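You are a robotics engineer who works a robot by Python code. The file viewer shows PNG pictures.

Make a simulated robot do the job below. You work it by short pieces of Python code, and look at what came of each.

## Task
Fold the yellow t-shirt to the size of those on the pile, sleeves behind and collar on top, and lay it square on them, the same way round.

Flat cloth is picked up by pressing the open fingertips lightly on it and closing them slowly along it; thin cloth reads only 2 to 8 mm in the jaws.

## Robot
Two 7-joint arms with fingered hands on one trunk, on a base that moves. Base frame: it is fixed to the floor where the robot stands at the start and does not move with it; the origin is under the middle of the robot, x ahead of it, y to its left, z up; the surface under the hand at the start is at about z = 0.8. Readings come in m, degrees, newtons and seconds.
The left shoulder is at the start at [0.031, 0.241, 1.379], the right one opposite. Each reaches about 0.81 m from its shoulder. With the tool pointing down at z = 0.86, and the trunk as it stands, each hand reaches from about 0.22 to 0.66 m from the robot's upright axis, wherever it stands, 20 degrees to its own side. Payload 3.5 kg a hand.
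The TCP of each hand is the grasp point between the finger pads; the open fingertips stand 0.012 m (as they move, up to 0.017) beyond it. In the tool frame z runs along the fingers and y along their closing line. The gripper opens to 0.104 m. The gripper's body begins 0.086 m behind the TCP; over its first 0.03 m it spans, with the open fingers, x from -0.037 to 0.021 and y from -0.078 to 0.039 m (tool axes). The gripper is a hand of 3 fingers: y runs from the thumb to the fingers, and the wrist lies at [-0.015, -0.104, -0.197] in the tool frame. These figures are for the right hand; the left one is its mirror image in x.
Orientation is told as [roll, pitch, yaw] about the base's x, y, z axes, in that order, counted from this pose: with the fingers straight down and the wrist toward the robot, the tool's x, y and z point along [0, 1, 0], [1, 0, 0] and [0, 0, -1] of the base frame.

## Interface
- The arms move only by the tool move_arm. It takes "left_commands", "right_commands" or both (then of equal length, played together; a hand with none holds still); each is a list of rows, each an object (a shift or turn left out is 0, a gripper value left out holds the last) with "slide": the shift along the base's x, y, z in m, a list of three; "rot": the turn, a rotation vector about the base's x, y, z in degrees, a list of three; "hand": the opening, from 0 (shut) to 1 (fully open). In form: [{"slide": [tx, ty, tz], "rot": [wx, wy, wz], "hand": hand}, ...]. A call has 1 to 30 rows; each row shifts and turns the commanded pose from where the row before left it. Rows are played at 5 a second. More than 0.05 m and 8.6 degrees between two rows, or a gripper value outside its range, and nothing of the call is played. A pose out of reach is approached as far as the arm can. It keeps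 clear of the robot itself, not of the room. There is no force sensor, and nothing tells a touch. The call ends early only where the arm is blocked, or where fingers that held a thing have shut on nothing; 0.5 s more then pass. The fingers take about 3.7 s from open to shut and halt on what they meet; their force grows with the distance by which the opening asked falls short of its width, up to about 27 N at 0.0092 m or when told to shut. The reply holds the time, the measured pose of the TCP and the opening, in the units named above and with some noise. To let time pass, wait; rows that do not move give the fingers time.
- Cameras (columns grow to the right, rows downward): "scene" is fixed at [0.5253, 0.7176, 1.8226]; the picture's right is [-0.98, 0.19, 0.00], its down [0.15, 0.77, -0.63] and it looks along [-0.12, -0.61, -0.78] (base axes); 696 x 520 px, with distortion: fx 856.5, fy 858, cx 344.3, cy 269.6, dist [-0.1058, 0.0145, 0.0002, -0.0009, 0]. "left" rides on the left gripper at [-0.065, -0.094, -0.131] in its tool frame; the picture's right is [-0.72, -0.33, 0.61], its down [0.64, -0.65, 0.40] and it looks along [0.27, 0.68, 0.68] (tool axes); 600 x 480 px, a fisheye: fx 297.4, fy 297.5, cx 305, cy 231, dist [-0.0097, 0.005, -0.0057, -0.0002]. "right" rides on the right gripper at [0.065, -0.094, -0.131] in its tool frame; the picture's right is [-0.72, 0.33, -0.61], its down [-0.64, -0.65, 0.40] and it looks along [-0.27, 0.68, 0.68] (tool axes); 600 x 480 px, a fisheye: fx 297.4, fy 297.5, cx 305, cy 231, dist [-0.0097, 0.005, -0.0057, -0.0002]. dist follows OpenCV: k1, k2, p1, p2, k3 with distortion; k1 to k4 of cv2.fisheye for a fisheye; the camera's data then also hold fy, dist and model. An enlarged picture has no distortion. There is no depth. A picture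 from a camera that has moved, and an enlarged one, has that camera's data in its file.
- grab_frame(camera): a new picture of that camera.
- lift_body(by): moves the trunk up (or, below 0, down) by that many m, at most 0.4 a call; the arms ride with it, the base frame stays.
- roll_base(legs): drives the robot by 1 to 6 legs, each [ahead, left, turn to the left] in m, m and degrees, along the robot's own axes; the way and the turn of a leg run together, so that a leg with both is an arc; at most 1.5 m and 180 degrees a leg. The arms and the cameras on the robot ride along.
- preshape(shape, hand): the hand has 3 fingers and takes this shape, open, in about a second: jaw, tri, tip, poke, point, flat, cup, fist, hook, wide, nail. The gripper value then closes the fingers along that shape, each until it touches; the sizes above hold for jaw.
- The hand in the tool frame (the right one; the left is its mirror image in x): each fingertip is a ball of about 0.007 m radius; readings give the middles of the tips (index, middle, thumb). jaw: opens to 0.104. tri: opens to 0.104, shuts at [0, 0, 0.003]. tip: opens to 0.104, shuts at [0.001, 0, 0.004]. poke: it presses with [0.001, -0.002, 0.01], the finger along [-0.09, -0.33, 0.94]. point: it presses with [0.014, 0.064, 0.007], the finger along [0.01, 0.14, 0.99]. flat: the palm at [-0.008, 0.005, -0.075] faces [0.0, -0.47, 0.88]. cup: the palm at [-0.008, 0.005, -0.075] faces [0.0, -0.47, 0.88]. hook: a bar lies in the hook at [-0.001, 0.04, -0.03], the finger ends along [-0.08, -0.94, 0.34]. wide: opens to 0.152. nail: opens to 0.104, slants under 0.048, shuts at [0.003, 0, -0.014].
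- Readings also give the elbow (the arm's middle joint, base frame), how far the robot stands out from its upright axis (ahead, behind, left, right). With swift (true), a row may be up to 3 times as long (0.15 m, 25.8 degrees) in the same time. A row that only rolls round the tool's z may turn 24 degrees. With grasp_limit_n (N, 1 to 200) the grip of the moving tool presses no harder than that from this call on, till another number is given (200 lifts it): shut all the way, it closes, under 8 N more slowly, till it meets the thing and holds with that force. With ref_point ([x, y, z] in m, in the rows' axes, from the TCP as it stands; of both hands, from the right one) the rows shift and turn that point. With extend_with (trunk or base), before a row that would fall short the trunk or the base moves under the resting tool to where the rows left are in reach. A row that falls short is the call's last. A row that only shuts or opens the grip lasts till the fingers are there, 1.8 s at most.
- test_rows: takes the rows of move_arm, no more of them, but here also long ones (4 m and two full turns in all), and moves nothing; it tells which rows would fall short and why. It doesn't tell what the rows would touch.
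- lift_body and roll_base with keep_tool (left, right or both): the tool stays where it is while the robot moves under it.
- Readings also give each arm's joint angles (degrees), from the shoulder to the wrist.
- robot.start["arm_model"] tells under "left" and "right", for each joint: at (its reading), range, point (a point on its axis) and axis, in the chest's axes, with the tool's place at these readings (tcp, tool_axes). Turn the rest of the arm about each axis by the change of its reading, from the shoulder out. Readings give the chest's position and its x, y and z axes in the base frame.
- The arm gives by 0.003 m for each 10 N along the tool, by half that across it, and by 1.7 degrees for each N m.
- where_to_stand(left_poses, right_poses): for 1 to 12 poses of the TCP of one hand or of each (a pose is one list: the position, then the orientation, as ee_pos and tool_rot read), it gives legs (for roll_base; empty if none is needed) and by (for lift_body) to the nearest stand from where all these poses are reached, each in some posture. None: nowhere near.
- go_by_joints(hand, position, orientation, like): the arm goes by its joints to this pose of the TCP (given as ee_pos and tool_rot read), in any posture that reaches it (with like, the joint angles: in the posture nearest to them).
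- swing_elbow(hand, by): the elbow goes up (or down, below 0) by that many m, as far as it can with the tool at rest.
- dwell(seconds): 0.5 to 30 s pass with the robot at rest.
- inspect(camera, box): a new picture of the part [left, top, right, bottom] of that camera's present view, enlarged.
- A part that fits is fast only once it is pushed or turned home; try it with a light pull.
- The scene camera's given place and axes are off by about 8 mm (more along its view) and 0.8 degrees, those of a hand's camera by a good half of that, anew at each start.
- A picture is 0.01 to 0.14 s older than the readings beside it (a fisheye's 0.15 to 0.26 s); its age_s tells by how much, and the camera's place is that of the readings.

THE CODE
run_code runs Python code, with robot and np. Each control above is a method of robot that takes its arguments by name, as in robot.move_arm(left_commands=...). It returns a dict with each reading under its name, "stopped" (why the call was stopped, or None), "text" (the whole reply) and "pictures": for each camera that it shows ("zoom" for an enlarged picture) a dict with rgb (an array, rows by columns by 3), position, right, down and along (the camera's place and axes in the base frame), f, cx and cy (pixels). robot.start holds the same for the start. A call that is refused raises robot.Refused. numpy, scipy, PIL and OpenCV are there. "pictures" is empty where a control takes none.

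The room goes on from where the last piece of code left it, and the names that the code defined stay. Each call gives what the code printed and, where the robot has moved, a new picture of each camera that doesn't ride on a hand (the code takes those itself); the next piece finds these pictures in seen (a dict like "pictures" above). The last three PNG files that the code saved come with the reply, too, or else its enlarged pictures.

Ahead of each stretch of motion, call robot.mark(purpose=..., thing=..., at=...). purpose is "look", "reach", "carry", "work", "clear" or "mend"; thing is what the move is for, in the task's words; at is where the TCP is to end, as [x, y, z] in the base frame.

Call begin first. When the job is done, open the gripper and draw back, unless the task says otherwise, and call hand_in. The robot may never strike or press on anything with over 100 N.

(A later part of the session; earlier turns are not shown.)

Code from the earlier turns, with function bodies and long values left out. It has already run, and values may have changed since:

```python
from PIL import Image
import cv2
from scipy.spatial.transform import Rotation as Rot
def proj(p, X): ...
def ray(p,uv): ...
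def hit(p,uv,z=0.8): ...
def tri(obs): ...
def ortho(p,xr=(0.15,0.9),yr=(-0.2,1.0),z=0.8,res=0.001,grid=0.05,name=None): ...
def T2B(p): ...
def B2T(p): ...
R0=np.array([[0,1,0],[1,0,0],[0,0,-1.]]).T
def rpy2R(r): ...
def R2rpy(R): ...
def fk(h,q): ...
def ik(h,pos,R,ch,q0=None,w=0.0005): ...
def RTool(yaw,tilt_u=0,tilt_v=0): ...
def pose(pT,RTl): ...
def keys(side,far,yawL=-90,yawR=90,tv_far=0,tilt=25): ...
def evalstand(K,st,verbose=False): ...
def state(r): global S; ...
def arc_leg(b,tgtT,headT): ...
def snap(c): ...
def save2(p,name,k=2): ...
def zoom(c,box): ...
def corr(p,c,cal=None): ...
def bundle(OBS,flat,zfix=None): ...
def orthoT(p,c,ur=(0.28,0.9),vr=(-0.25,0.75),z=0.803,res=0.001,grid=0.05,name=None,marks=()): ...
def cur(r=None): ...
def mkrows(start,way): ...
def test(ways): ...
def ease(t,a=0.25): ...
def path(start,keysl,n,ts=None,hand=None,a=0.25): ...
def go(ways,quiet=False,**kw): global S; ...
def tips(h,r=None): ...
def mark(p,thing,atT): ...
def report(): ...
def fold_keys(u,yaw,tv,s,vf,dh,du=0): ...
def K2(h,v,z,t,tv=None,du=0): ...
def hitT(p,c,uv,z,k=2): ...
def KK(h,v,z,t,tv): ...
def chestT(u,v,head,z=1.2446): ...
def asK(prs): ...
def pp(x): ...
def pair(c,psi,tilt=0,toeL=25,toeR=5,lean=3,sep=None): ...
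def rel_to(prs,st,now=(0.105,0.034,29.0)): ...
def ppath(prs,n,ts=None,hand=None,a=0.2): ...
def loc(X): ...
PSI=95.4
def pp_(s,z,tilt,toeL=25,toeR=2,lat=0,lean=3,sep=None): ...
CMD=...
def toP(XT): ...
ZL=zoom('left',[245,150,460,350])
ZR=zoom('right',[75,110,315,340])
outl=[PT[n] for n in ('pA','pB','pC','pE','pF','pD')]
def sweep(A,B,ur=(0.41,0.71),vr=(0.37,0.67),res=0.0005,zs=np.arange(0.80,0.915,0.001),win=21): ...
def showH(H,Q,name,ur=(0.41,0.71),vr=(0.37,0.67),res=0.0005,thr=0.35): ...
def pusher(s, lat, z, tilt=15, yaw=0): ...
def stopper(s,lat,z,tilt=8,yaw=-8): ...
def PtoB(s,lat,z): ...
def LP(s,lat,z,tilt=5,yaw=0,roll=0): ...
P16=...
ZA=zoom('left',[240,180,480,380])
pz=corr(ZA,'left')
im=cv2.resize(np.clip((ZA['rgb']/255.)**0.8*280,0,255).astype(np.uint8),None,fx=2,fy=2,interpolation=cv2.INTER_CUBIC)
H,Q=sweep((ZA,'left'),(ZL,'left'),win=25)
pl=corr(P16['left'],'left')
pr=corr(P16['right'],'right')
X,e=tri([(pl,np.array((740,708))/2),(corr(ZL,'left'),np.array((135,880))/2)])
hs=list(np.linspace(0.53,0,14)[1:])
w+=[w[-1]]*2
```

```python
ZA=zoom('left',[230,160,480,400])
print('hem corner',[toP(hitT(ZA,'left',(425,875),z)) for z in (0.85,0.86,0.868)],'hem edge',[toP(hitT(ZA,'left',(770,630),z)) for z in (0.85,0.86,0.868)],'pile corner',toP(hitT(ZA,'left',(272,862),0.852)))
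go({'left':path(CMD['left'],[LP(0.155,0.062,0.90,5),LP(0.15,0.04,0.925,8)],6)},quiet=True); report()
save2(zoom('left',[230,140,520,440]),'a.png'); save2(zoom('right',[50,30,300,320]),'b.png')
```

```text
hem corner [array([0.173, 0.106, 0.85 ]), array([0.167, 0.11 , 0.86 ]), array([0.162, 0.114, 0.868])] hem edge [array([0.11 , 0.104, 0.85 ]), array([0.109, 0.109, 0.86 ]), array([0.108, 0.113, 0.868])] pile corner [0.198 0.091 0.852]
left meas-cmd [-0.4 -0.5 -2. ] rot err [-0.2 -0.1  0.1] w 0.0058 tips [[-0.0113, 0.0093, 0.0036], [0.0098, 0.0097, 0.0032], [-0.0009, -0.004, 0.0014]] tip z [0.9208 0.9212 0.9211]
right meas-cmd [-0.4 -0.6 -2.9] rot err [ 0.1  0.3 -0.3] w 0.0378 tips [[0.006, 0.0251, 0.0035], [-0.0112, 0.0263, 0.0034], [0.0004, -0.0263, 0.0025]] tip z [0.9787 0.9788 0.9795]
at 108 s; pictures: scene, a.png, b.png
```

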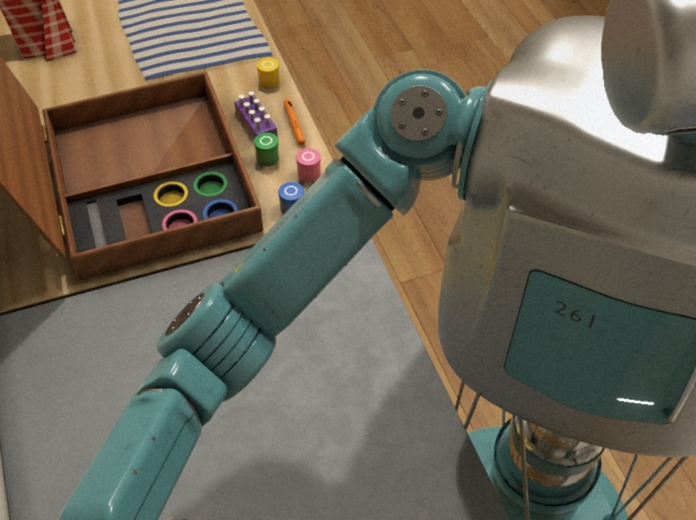

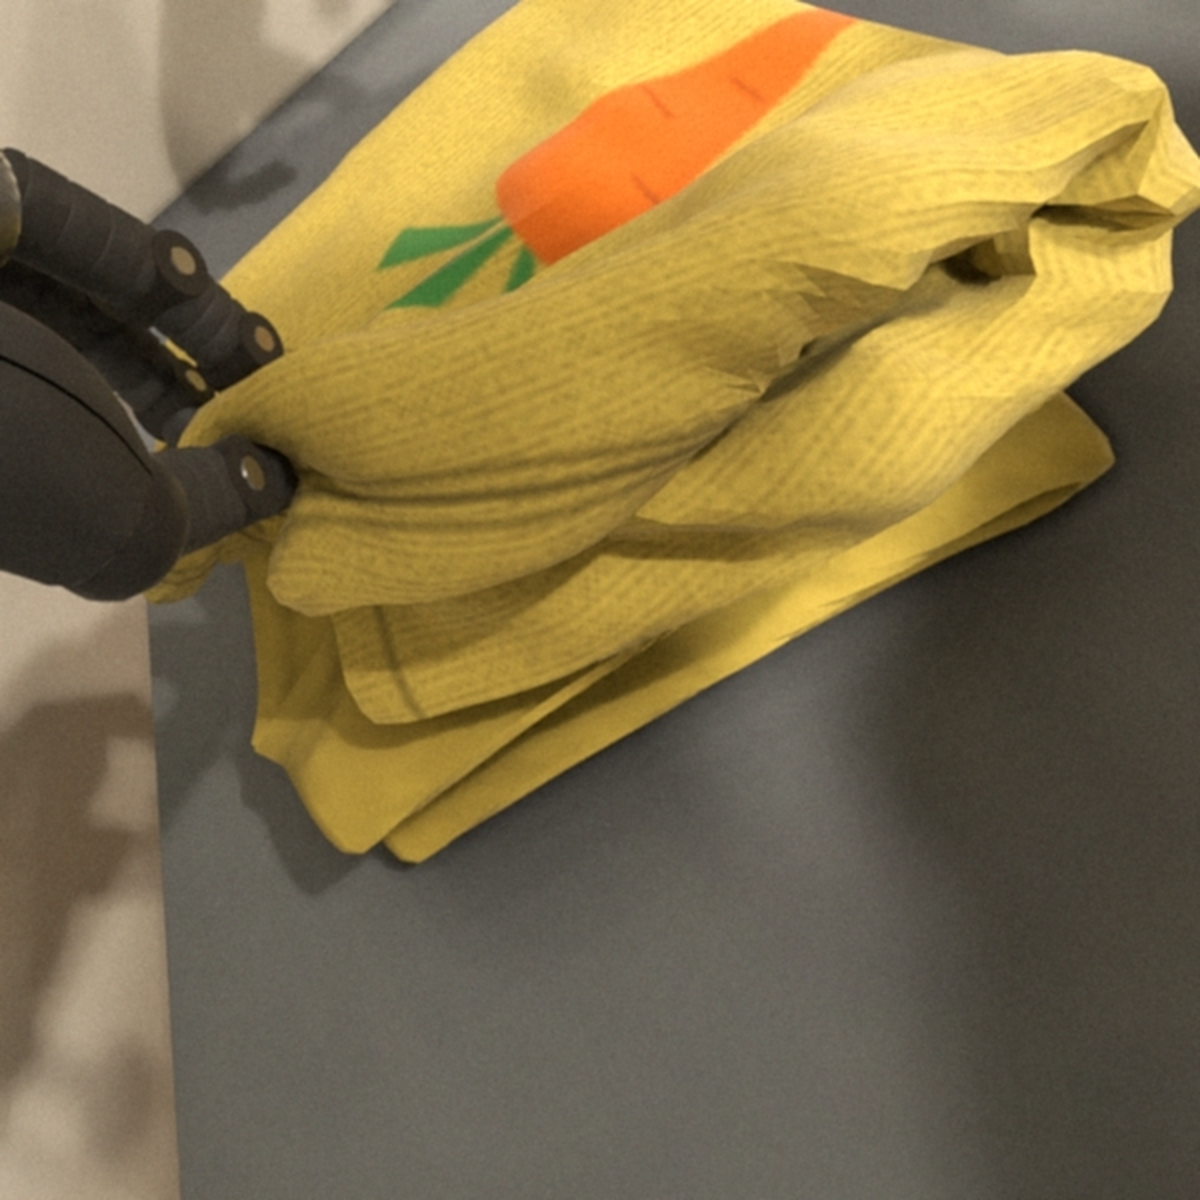

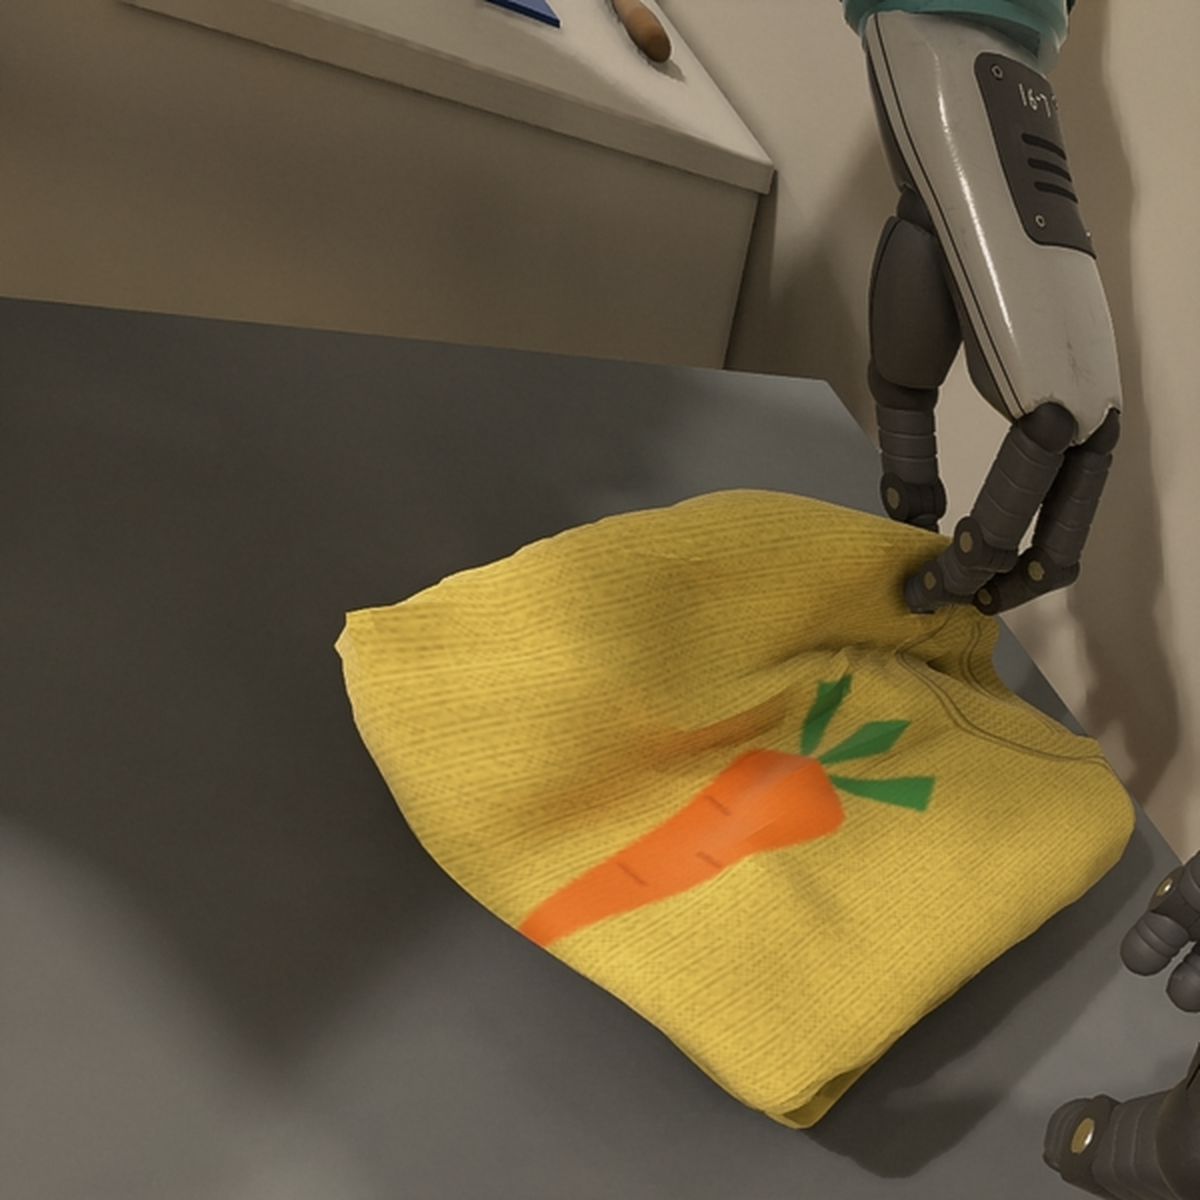

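```python
ks=[LP(0.132,0.003,0.945,14,-8),LP(0.134,0.002,0.922,18,-8),LP(0.146,0.032,0.902,20,-4),LP(0.159,0.073,0.890,20,0)]
ways={'left':path(CMD['left'],ks,20,ts=[0,0.3,0.47,0.72,1],a=0.15)}
if 'every row is in reach' in test(ways)['text']:
    go(ways,quiet=True); report(); print([toP(t) for t in tips('left')])
    save2(zoom('left',[230,100,520,420]),'a.png'); save2(zoom('right',[50,30,300,320]),'b.png')
```

```text
every row is in reach
left fingertips at the last pose, as now bent (base frame): [[0.416, 0.626, 0.889], [0.412, 0.647, 0.889], [0.401, 0.633, 0.886]]
left meas-cmd [ 0.4 -0.2 -1.2] rot err [-0.1 -0.3 -0. ] w 0.0058 tips [[-0.0113, 0.0093, 0.0036], [0.0098, 0.0097, 0.0032], [-0.0011, -0.0032, -0.0004]] tip z [0.8887 0.8891 0.8881]
right meas-cmd [-0.3 -0.7 -2.9] rot err [ 0.1  0.3 -0.3] w 0.0378 tips [[0.006, 0.0251, 0.0035], [-0.0112, 0.0263, 0.0034], [0.0004, -0.0263, 0.0025]] tip z [0.9787 0.9788 0.9795]
[array([0.147, 0.063, 0.889]), array([0.169, 0.062, 0.889]), array([0.158, 0.076, 0.888])]
at 112 s; pictures: scene, a.png, b.png
```

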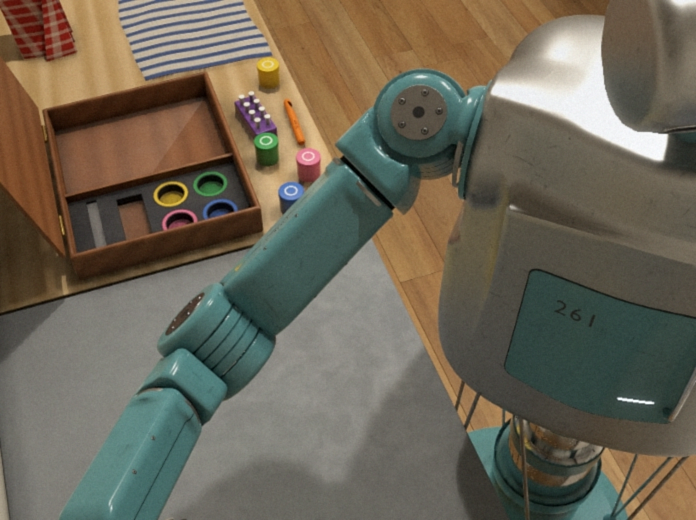

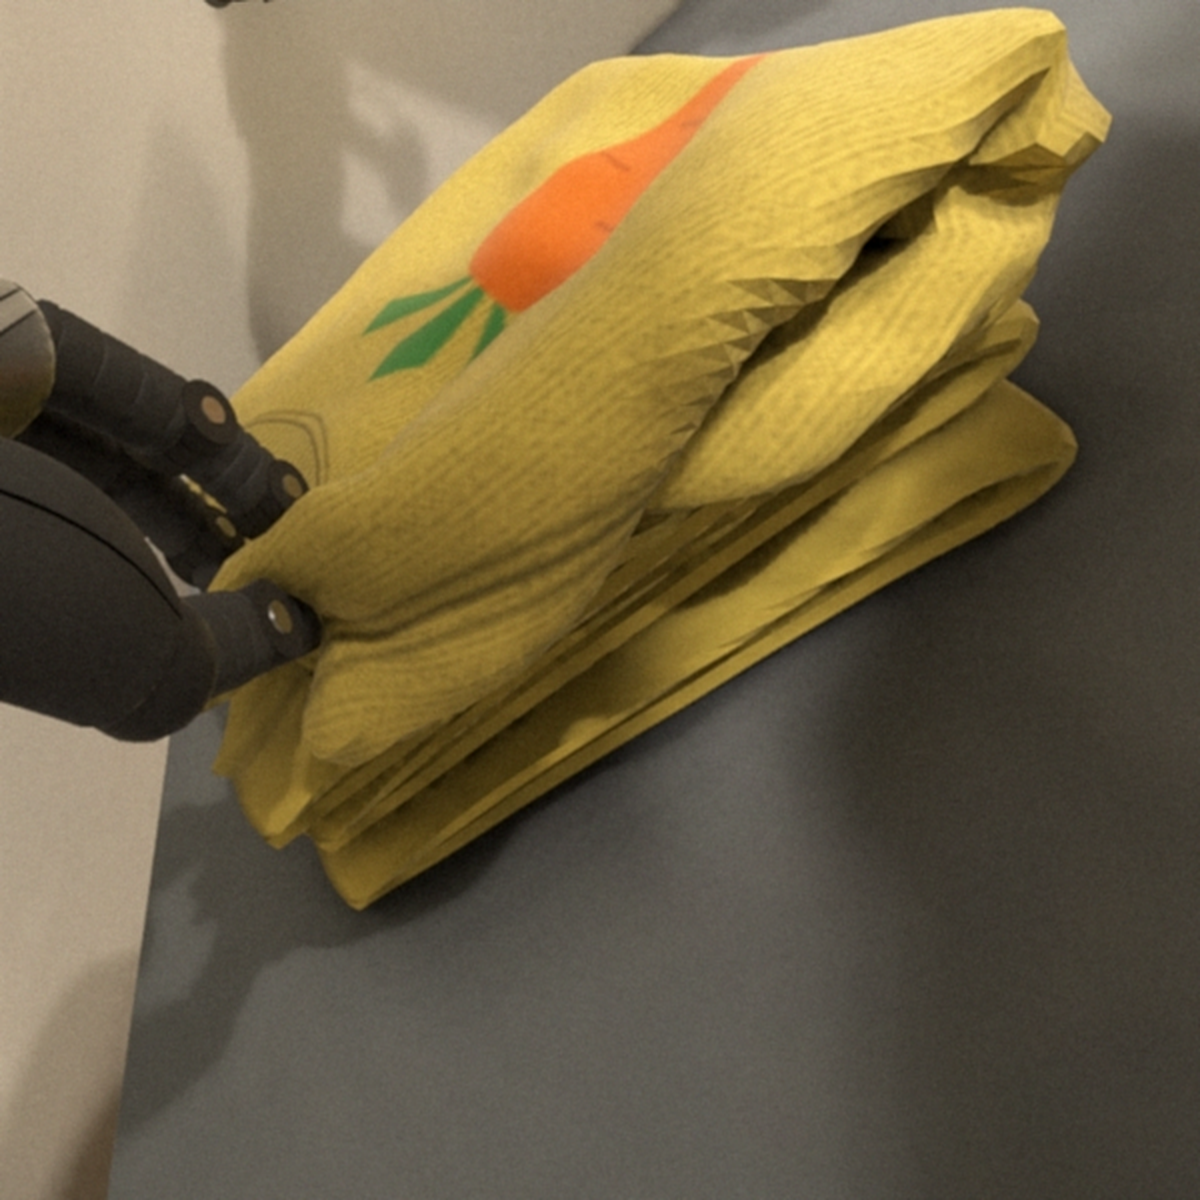

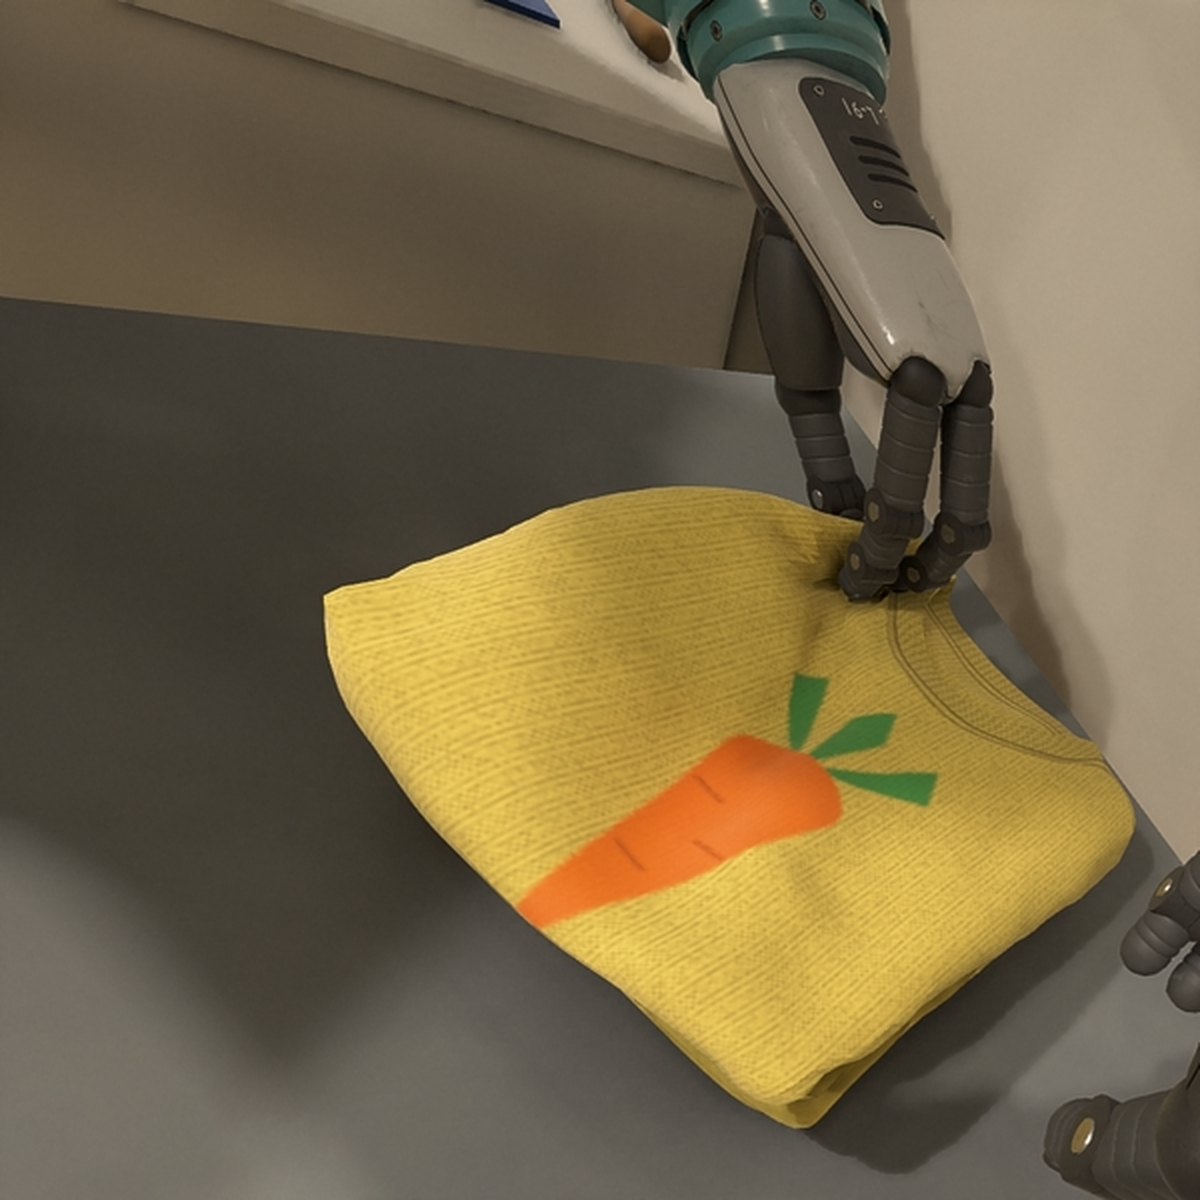

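```python
w=[LP(0.159,0.068,0.8895,18)+(0,),LP(0.159,0.061,0.890,14)+(0,),LP(0.159,0.059,0.891,10)+(0,)]
for F,z,hd,t in ((0.052,0.893,0.1,6),(0.052,0.894,0.2,2),(0.054,0.895,0.28,0),(0.060,0.896,0.34,0),(0.069,0.896,0.4,0),(0.078,0.898,0.44,0),(0.085,0.905,0.48,0),(0.089,0.92,0.52,0)):
    half=(hd*0.104+0.014)/2
    w.append(LP(0.159,F+half,z+0.004,t)+(hd,))
w+=path(w[-1],[LP(0.15,0.135,0.975,0)],5,hand=[0.58,0.64,0.7,0.76,0.8],a=0.3)
if 'every row is in reach' in test({'left':w})['text']:
    go({'left':w})
    P17={c:snap(c) for c in ('left','right')}
    ZA=zoom('left',[270,130,540,400]); ZB=zoom('right',[40,70,310,330]); save2(ZA,'a.png'); save2(ZB,'b.png')
    ims=[]
    for p,c in ((ZA,'left'),(ZB,'right')):
        im=orthoT(p,c,(0.41,0.73),(0.37,0.69),0.877,0.0005,0.02)
        cv2.polylines(im,[np.array([[(0.69-q[1])/0.0005,(0.73-q[0])/0.0005] for q in outl]).astype(np.int32)],True,(255,0,255),1,cv2.LINE_AA); ims.append(im)
    Image.fromarray(np.hstack(ims)).save('c.png')
```

```text
every row is in reach
left fingertips at the last pose, as now bent (base frame): [[0.357, 0.603, 0.97], [0.353, 0.623, 0.97], [0.343, 0.61, 0.973]]
left T [0.4301 0.5552 0.9733] rot [0.1, -0.4, 13.8] w 0.0845 q [97.2, 27.0, -105.6, 102.1, 61.4, -45.4, 45.5] elbowT [0.07 0.65 1.24]
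right T [0.7003 0.46   0.982 ] rot [0.2, -0.2, 115.4] w 0.0378 q [61.0, 28.4, -27.4, 63.8, 68.2, -83.2, -45.7] elbowT [0.59 0.14 1.11]
base T [0.114 0.166] 49.0 chest [0.1086, 0.2114, 1.2447] t 115.7 stopped None
at 116 s; pictures: scene, a.png, b.png, c.png
```

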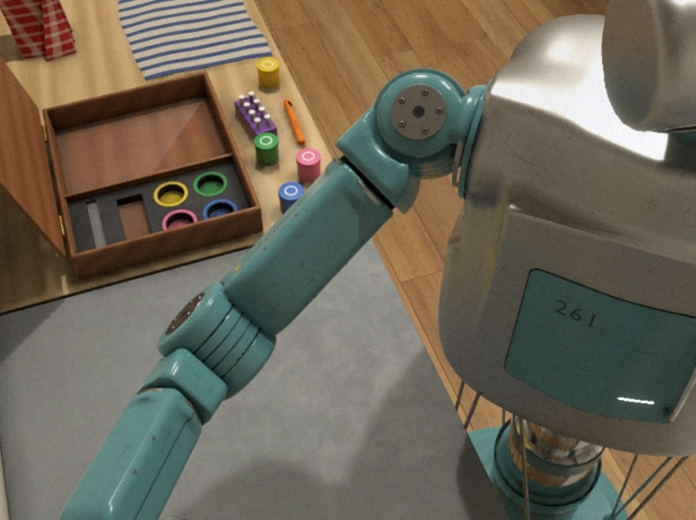

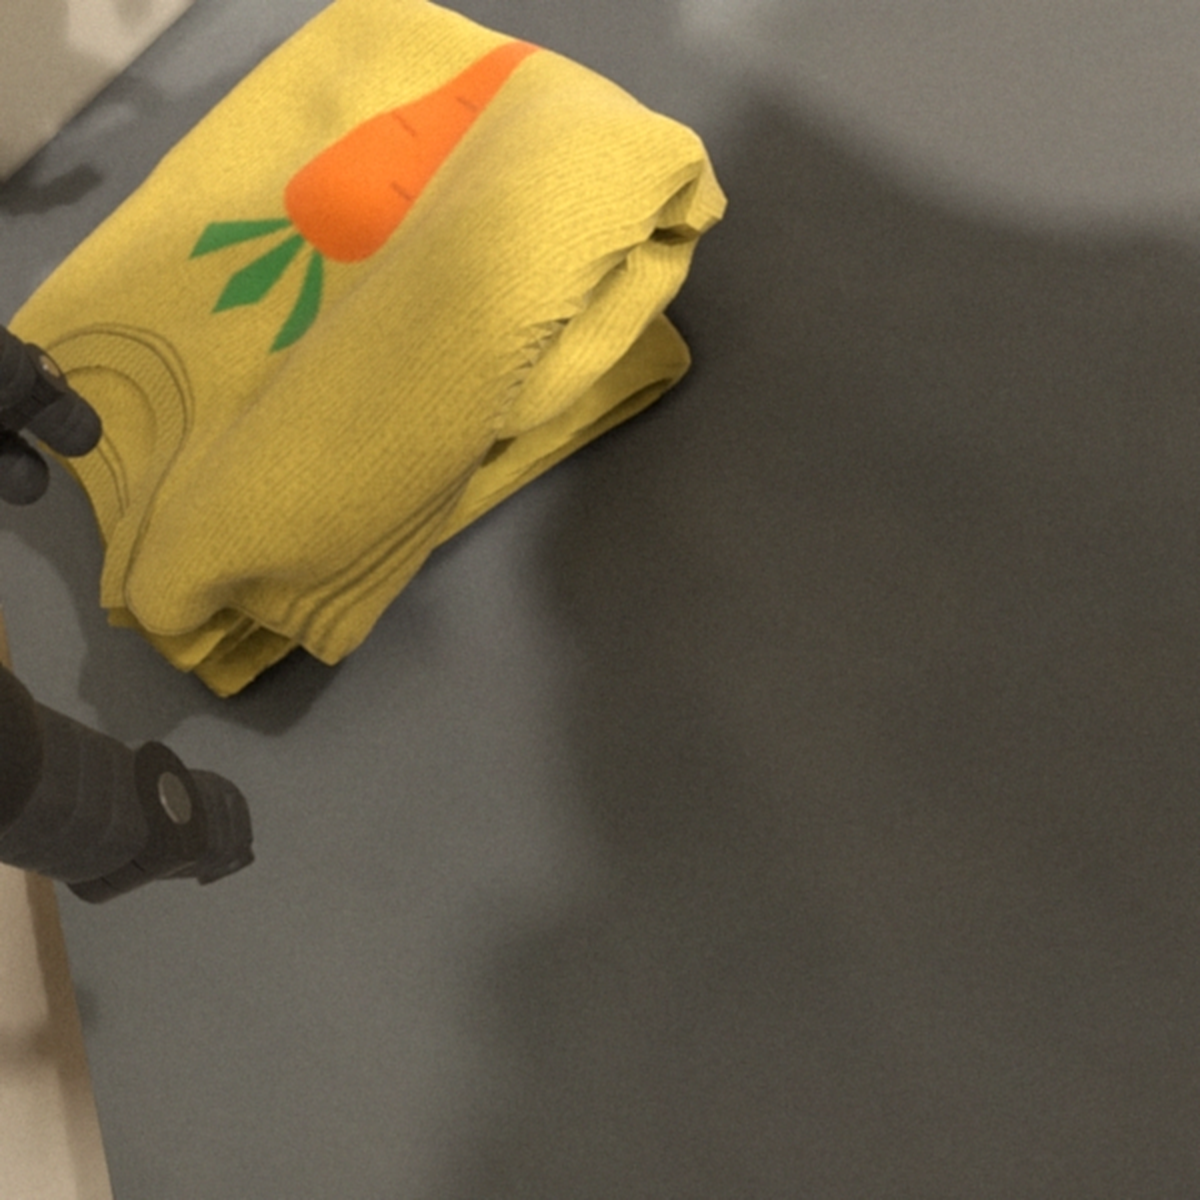

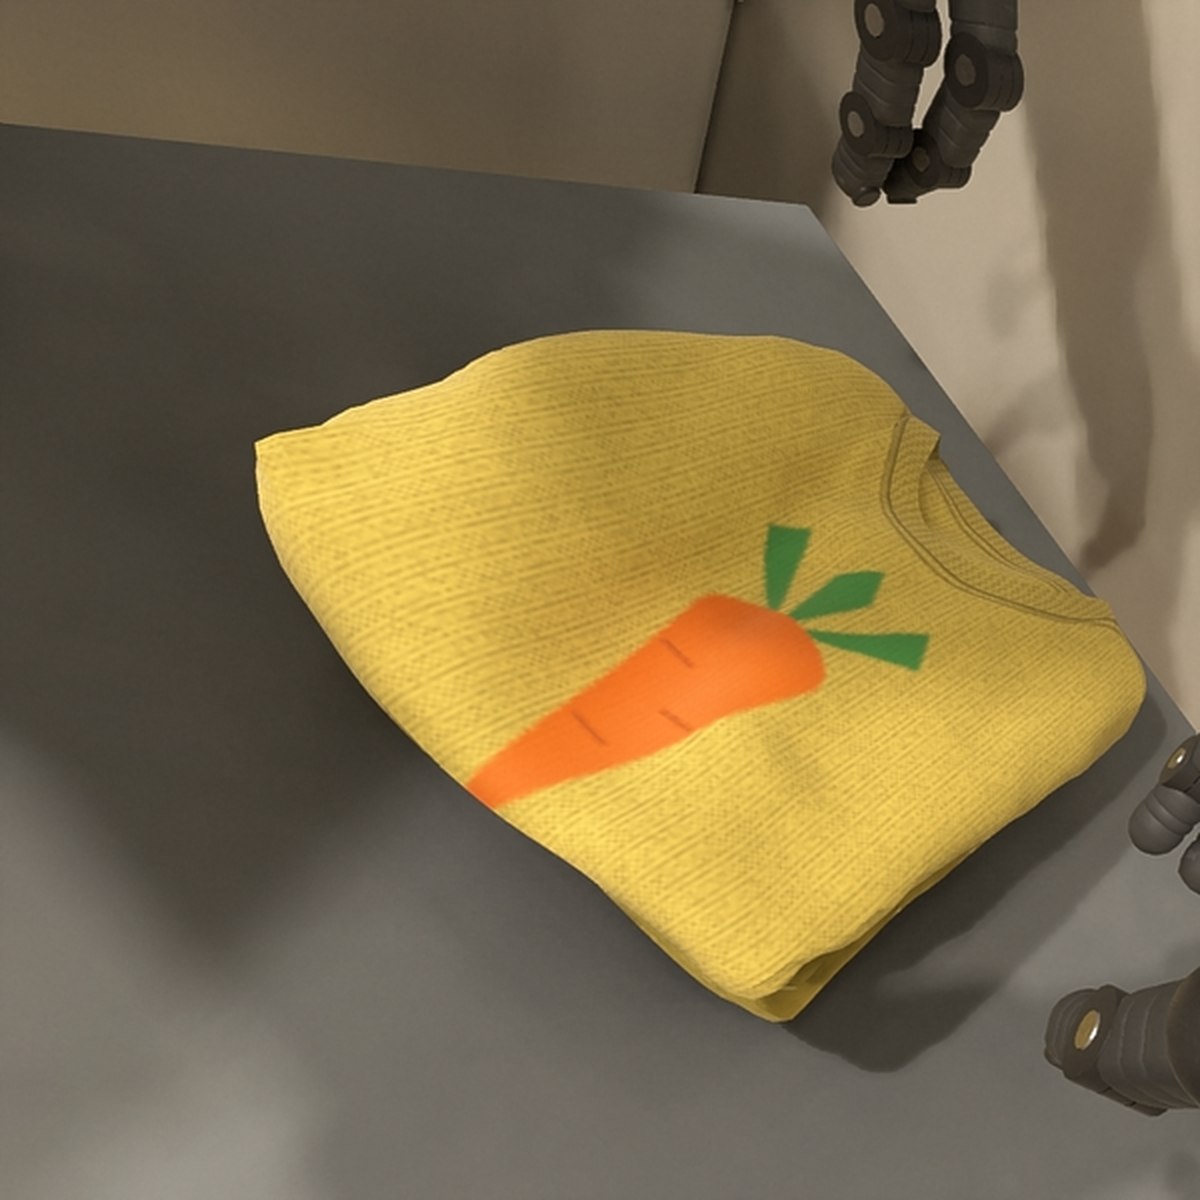

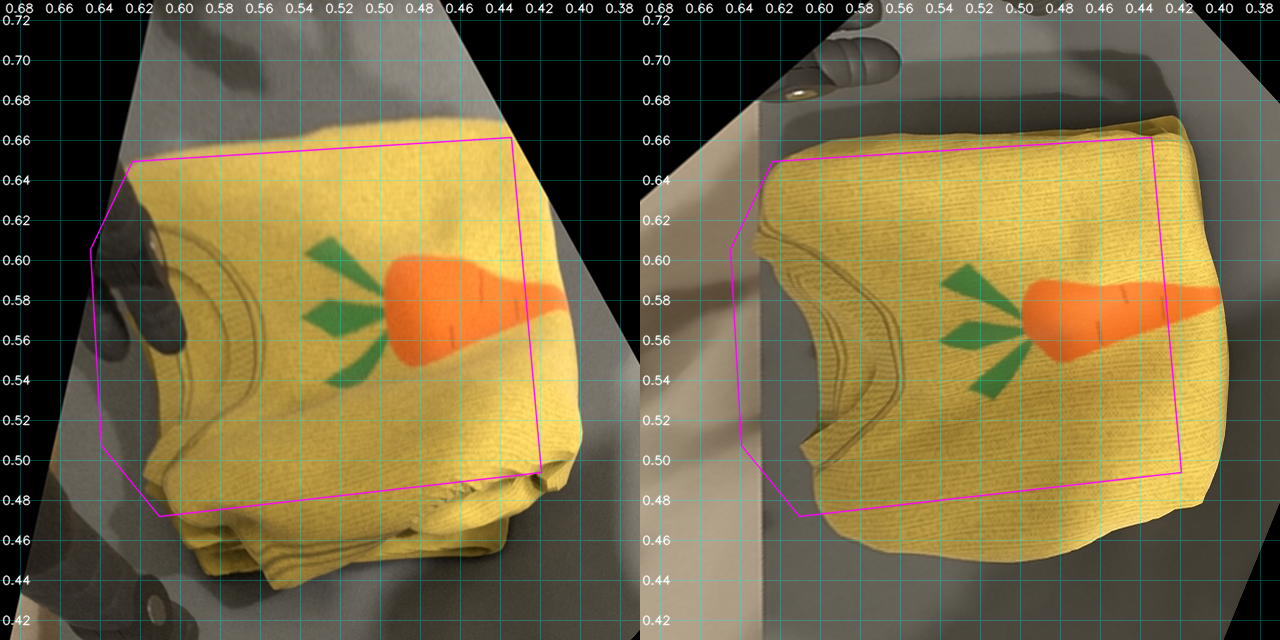

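```python
def hit_lat(p,c,uv,lat,k=2):
    q=corr(p,c); w=ray(q,np.array(uv)/k); o=q['position']
    a=np.array([np.cos(np.radians(PSI)),np.sin(np.radians(PSI))]); l=T2B([-a[1],a[0],0]); p0=PtoB(0,lat,0)
    return toP(B2T(o+w*((p0-o)@l)/(w@l)))
for uv in ((257,442),(440,380),(590,331),(780,336),(850,360)):
    print(uv,[hit_lat(ZB,'right',uv,l) for l in (0.06,0.075,0.09)])
print('tip',[toP(hitT(ZA,'left',(332,662),z)) for z in (0.845,0.855,0.865,0.875)])
print('seam end',[toP(hitT(ZA,'left',(303,640),z)) for z in (0.865,0.875,0.885)])
pl=corr(ZA,'left'); pr=corr(ZB,'right')
for nm,a,b in (('leaf mid',(212,312),(882,572)),('collar near tip',(103,607),(940,438)),('collar base',(128,600),(905,408)),('near fold corner',(703,150),(257,442))):
    X,e=tri([(pl,np.array(a)/2),(pr,np.array(b)/2)]); print(nm,toP(B2T(X)),np.round(e,3))
H,Q=sweep((ZA,'left'),(ZB,'right'),zs=np.arange(0.84,0.93,0.001),win=25); showH(H,Q,'h.png',thr=0.2)
```

```text
(257, 442) [array([-0.016,  0.06 ,  0.93 ]), array([-0.01 ,  0.075,  0.91 ]), array([-0.004,  0.09 ,  0.891])]
(440, 380) [array([0.015, 0.06 , 0.94 ]), array([0.024, 0.075, 0.921]), array([0.033, 0.09 , 0.903])]
(590, 331) [array([0.046, 0.06 , 0.949]), array([0.058, 0.075, 0.931]), array([0.07 , 0.09 , 0.913])]
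(780, 336) [array([0.101, 0.06 , 0.939]), array([0.12 , 0.075, 0.92 ]), array([0.138, 0.09 , 0.902])]
(850, 360) [array([0.134, 0.06 , 0.924]), array([0.156, 0.075, 0.903]), array([0.177, 0.09 , 0.883])]
tip [array([0.156, 0.115, 0.845]), array([0.153, 0.12 , 0.855]), array([0.15 , 0.124, 0.865]), array([0.147, 0.129, 0.875])]
seam end [array([0.154, 0.114, 0.865]), array([0.151, 0.119, 0.875]), array([0.148, 0.124, 0.885])]
leaf mid [0.118 0.005 0.884] [0.001 0.001]
collar near tip [0.213 0.059 0.863] [0.001 0.001]
collar base [0.197 0.071 0.873] [0.001 0.001]
near fold corner [-0.004  0.087  0.894] [0.001 0.001]
at 116 s; pictures: h.png
```

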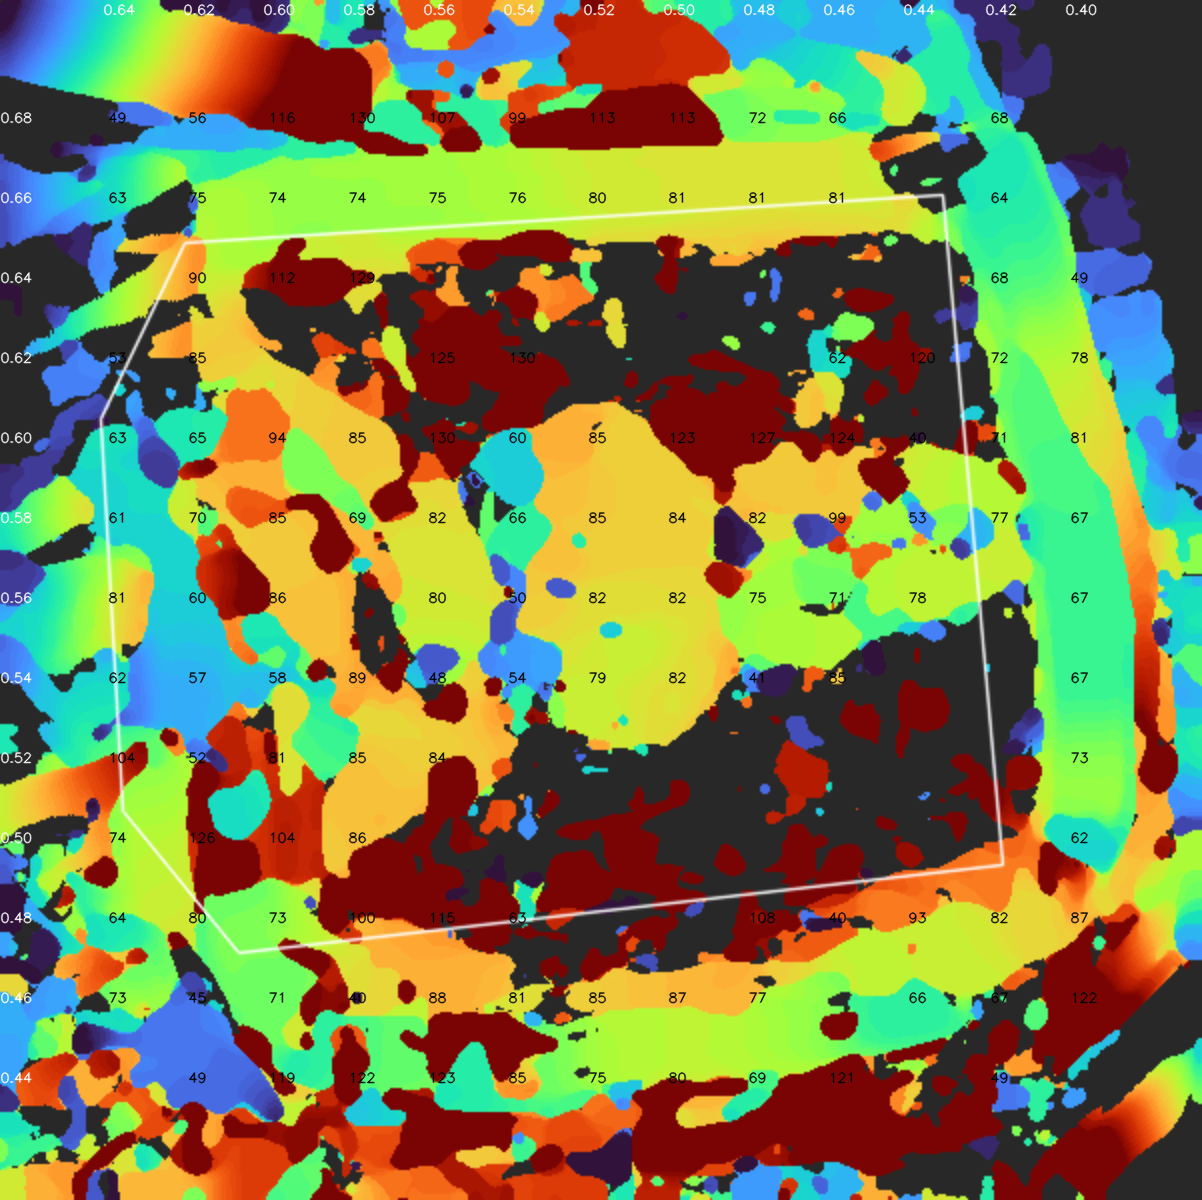

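```python
mark('mend','yellow t-shirt',LP(0.15,0.2,0.86)[0])
r=robot.preshape(shape='flat',hand='left'); state(r); print(r['left_shape'],r['left_fingertips']); print([toP(t) for t in tips('left')])
save2(snap('left'),'l.png'); save2(snap('right'),'r.png')
```

```text
left T [0.4301 0.5554 0.9733] rot [0.1, -0.4, 13.8] w 0.096 q [97.1, 27.0, -105.6, 102.1, 61.5, -45.3, 45.5] elbowT [0.07 0.65 1.24]
right T [0.7003 0.46   0.9821] rot [0.2, -0.2, 115.4] w 0.0378 q [61.0, 28.4, -27.4, 63.8, 68.2, -83.2, -45.7] elbowT [0.59 0.14 1.11]
base T [0.114 0.166] 49.0 chest [0.1086, 0.2114, 1.2447] t 116.6 stopped None
flat [[-0.0109, 0.0933, -0.0201], [0.0106, 0.1006, -0.0134], [-0.0471, 0.0516, -0.0447]]
[array([0.139, 0.042, 0.994]), array([0.161, 0.035, 0.987]), array([0.103, 0.084, 1.018])]
at 117 s; pictures: scene, l.png, r.png
```

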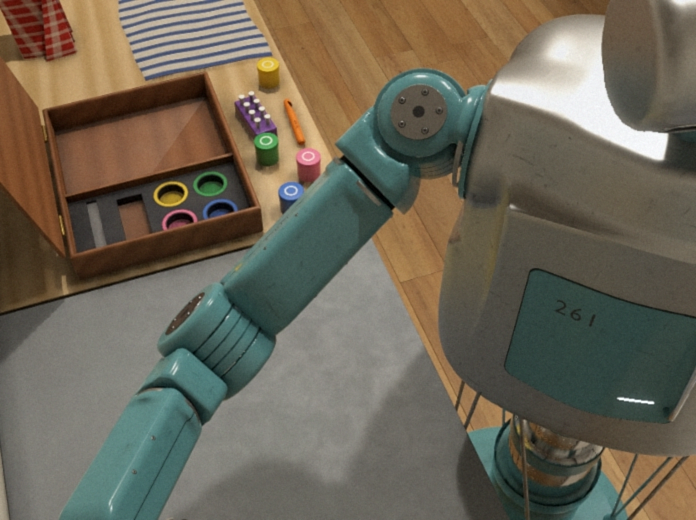

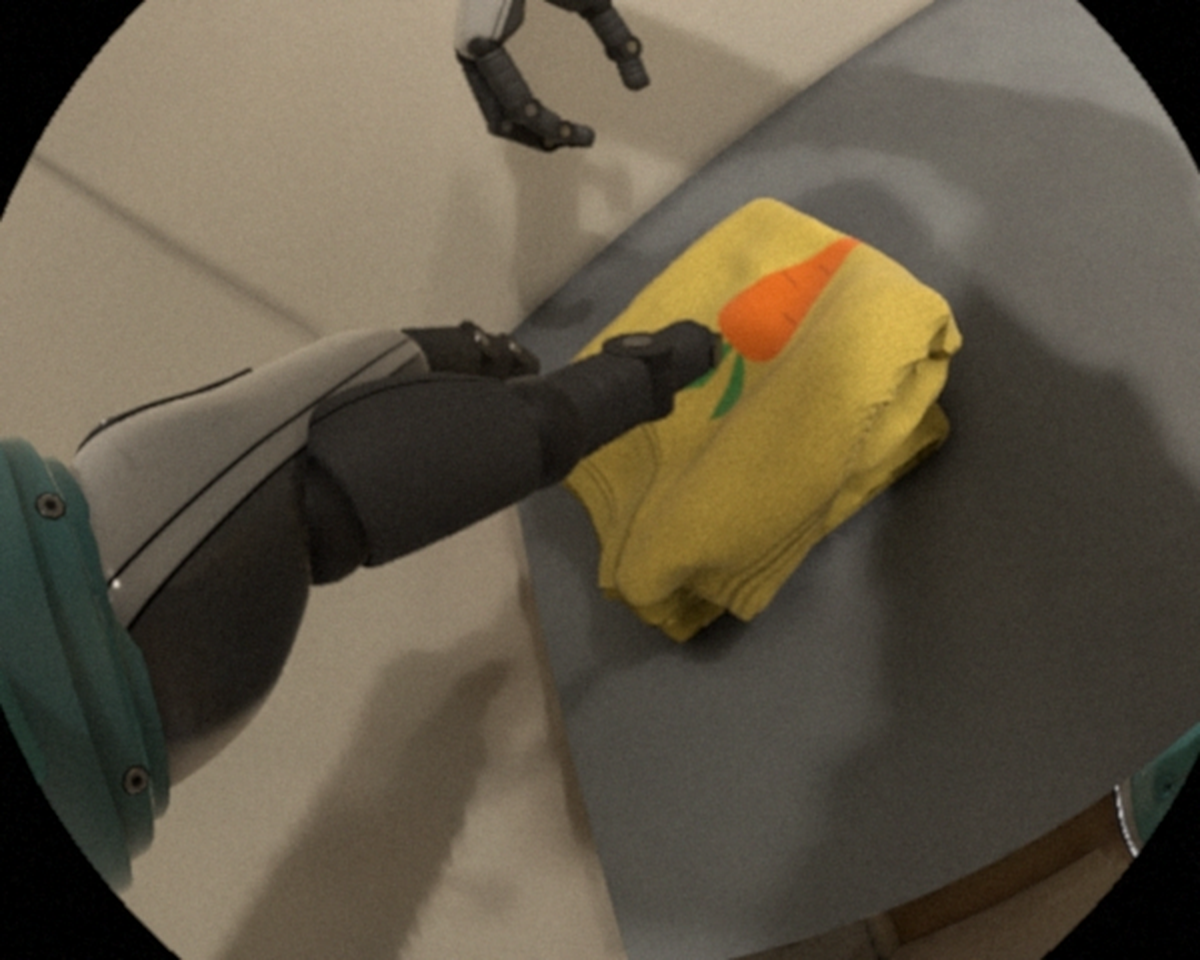

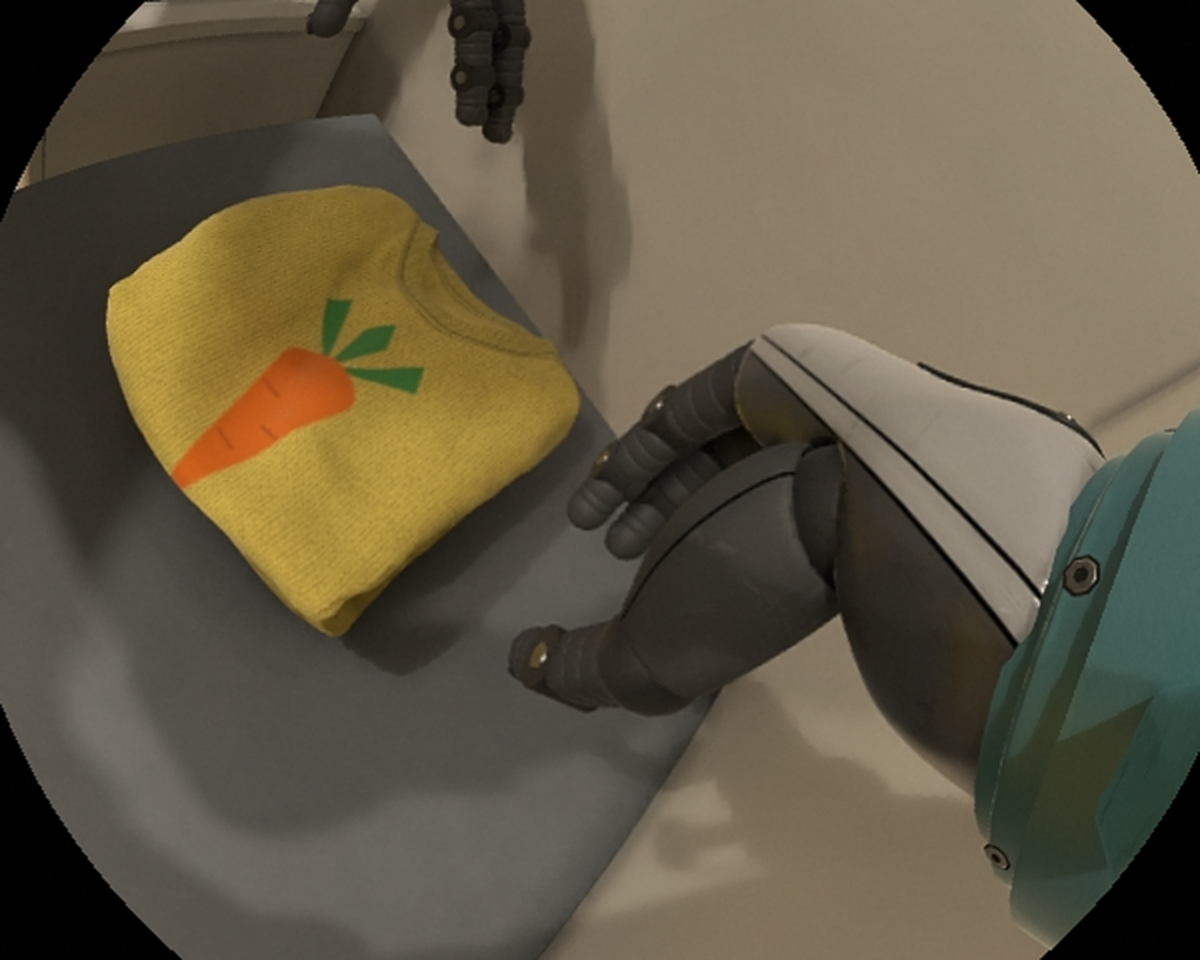

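```python
MID=np.array([0.0106,0.1006,-0.0134])
def FP(s,lat,z,tilt=10,yaw=0,roll=0):
    R=Rot.from_euler('z',PSI-90+yaw,degrees=True).as_matrix()@Rot.from_euler('y',-tilt,degrees=True).as_matrix()@Rot.from_euler('x',roll,degrees=True).as_matrix()@R0
    return (B2T(PtoB(s,lat,z+0.002))-R@MID,R)
w=path(CMD['left'],[FP(0.155,0.135,0.935,4),FP(0.152,0.15,0.855,10)],12,ts=[0,0.58,1])
if 'every row is in reach' in test({'left':w+[FP(0.152,0.07,0.872,10)+(None,)]})['text']:
    go({'left':w}); print([toP(t) for t in tips('left')])
    ZN=zoom('left',[200,40,420,290])
    im=np.clip((ZN['rgb']/255.)**0.75*280,0,255).astype(np.uint8); im=cv2.resize(im,None,fx=2,fy=2,interpolation=cv2.INTER_CUBIC); pz=corr(ZN,'left')
    for lat,z,col in ((0.088,0.86,(255,0,255)),(0.088,0.90,(255,0,0))):
        U=proj(pz,np.array([PtoB(s,lat,z) for s in (0,0.05,0.1,0.15,0.2)]))*2
        for u in U: cv2.circle(im,tuple(u.astype(int)),4,col,-1)
    Image.fromarray(im).save('a.png')
```

```text
every row is in reach
left fingertips at the last pose, as now bent (base frame): [[0.405, 0.605, 0.878], [0.407, 0.629, 0.873], [0.37, 0.56, 0.894]]
left T [0.3194 0.5368 0.8244] rot [-0.2, -10.0, 13.8] w 0.0 q [66.7, 45.3, -105.9, 113.9, 7.5, -35.7, 66.6] elbowT [-0.05  0.64  1.12]
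right T [0.7004 0.46   0.9822] rot [0.2, -0.2, 115.4] w 0.0378 q [61.1, 28.4, -27.4, 63.9, 68.2, -83.3, -45.6] elbowT [0.59 0.14 1.11]
base T [0.114 0.166] 49.0 chest [0.1087, 0.2116, 1.2442] t 119.3 stopped None
[array([0.131, 0.159, 0.86 ]), array([0.153, 0.146, 0.862]), array([0.101, 0.201, 0.881])]
at 119 s; pictures: scene, a.png
```

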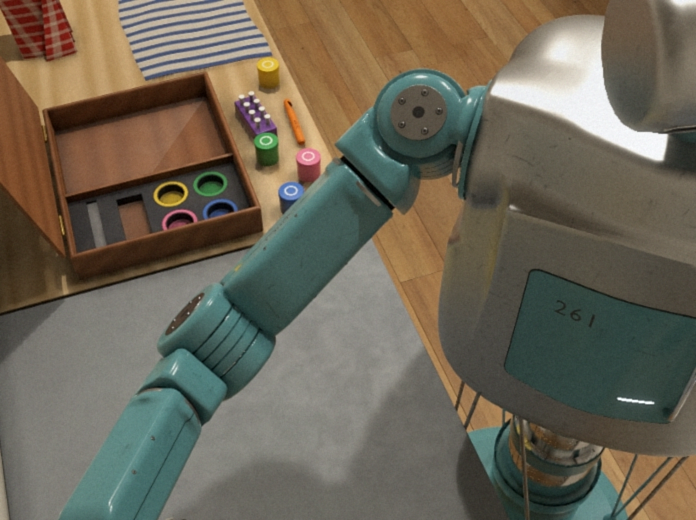

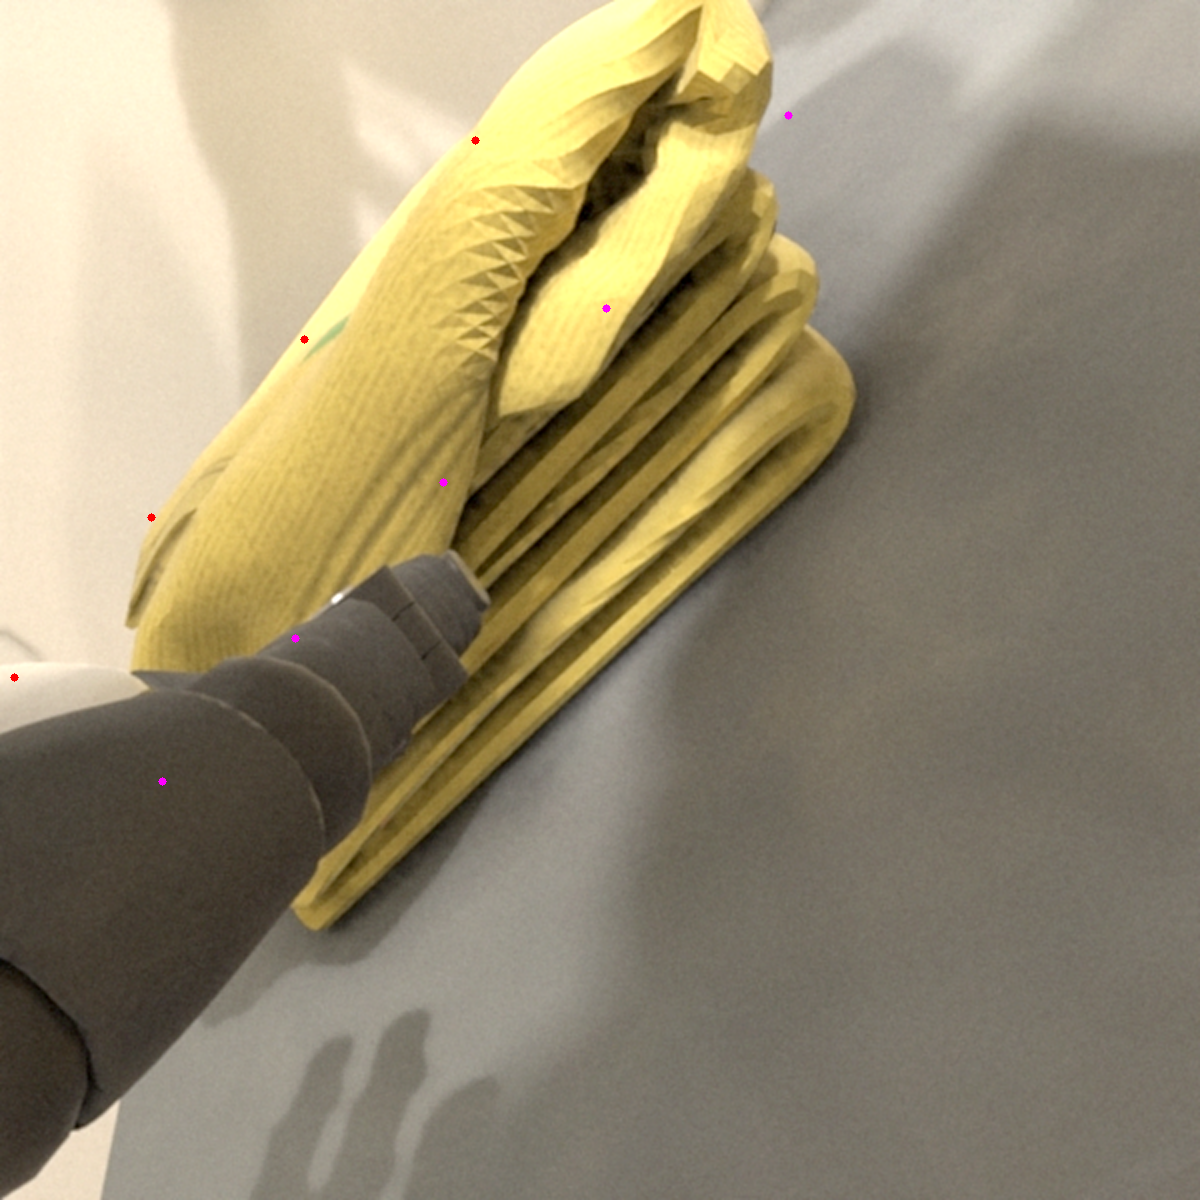

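```python
report()
pr=zoom('right',[40,70,310,330]); save2(pr,'r0.png')
pl=snap('left'); save2(pl,'l0.png')
```

```text
left meas-cmd [-0.6  0.3 -1.9] rot err [-0.2 -0.   0.1] w 0.0 tips [[-0.0109, 0.0933, -0.0201], [0.0112, 0.1063, -0.0199], [-0.0405, 0.0556, -0.0472]] tip z [0.8604 0.8624 0.8807]
right meas-cmd [-0.2 -0.6 -2.8] rot err [ 0.1  0.3 -0.3] w 0.0378 tips [[0.006, 0.0251, 0.0035], [-0.0112, 0.0263, 0.0034], [0.0004, -0.0263, 0.0025]] tip z [0.9788 0.9789 0.9796]
at 119 s; pictures: r0.png, l0.png
```

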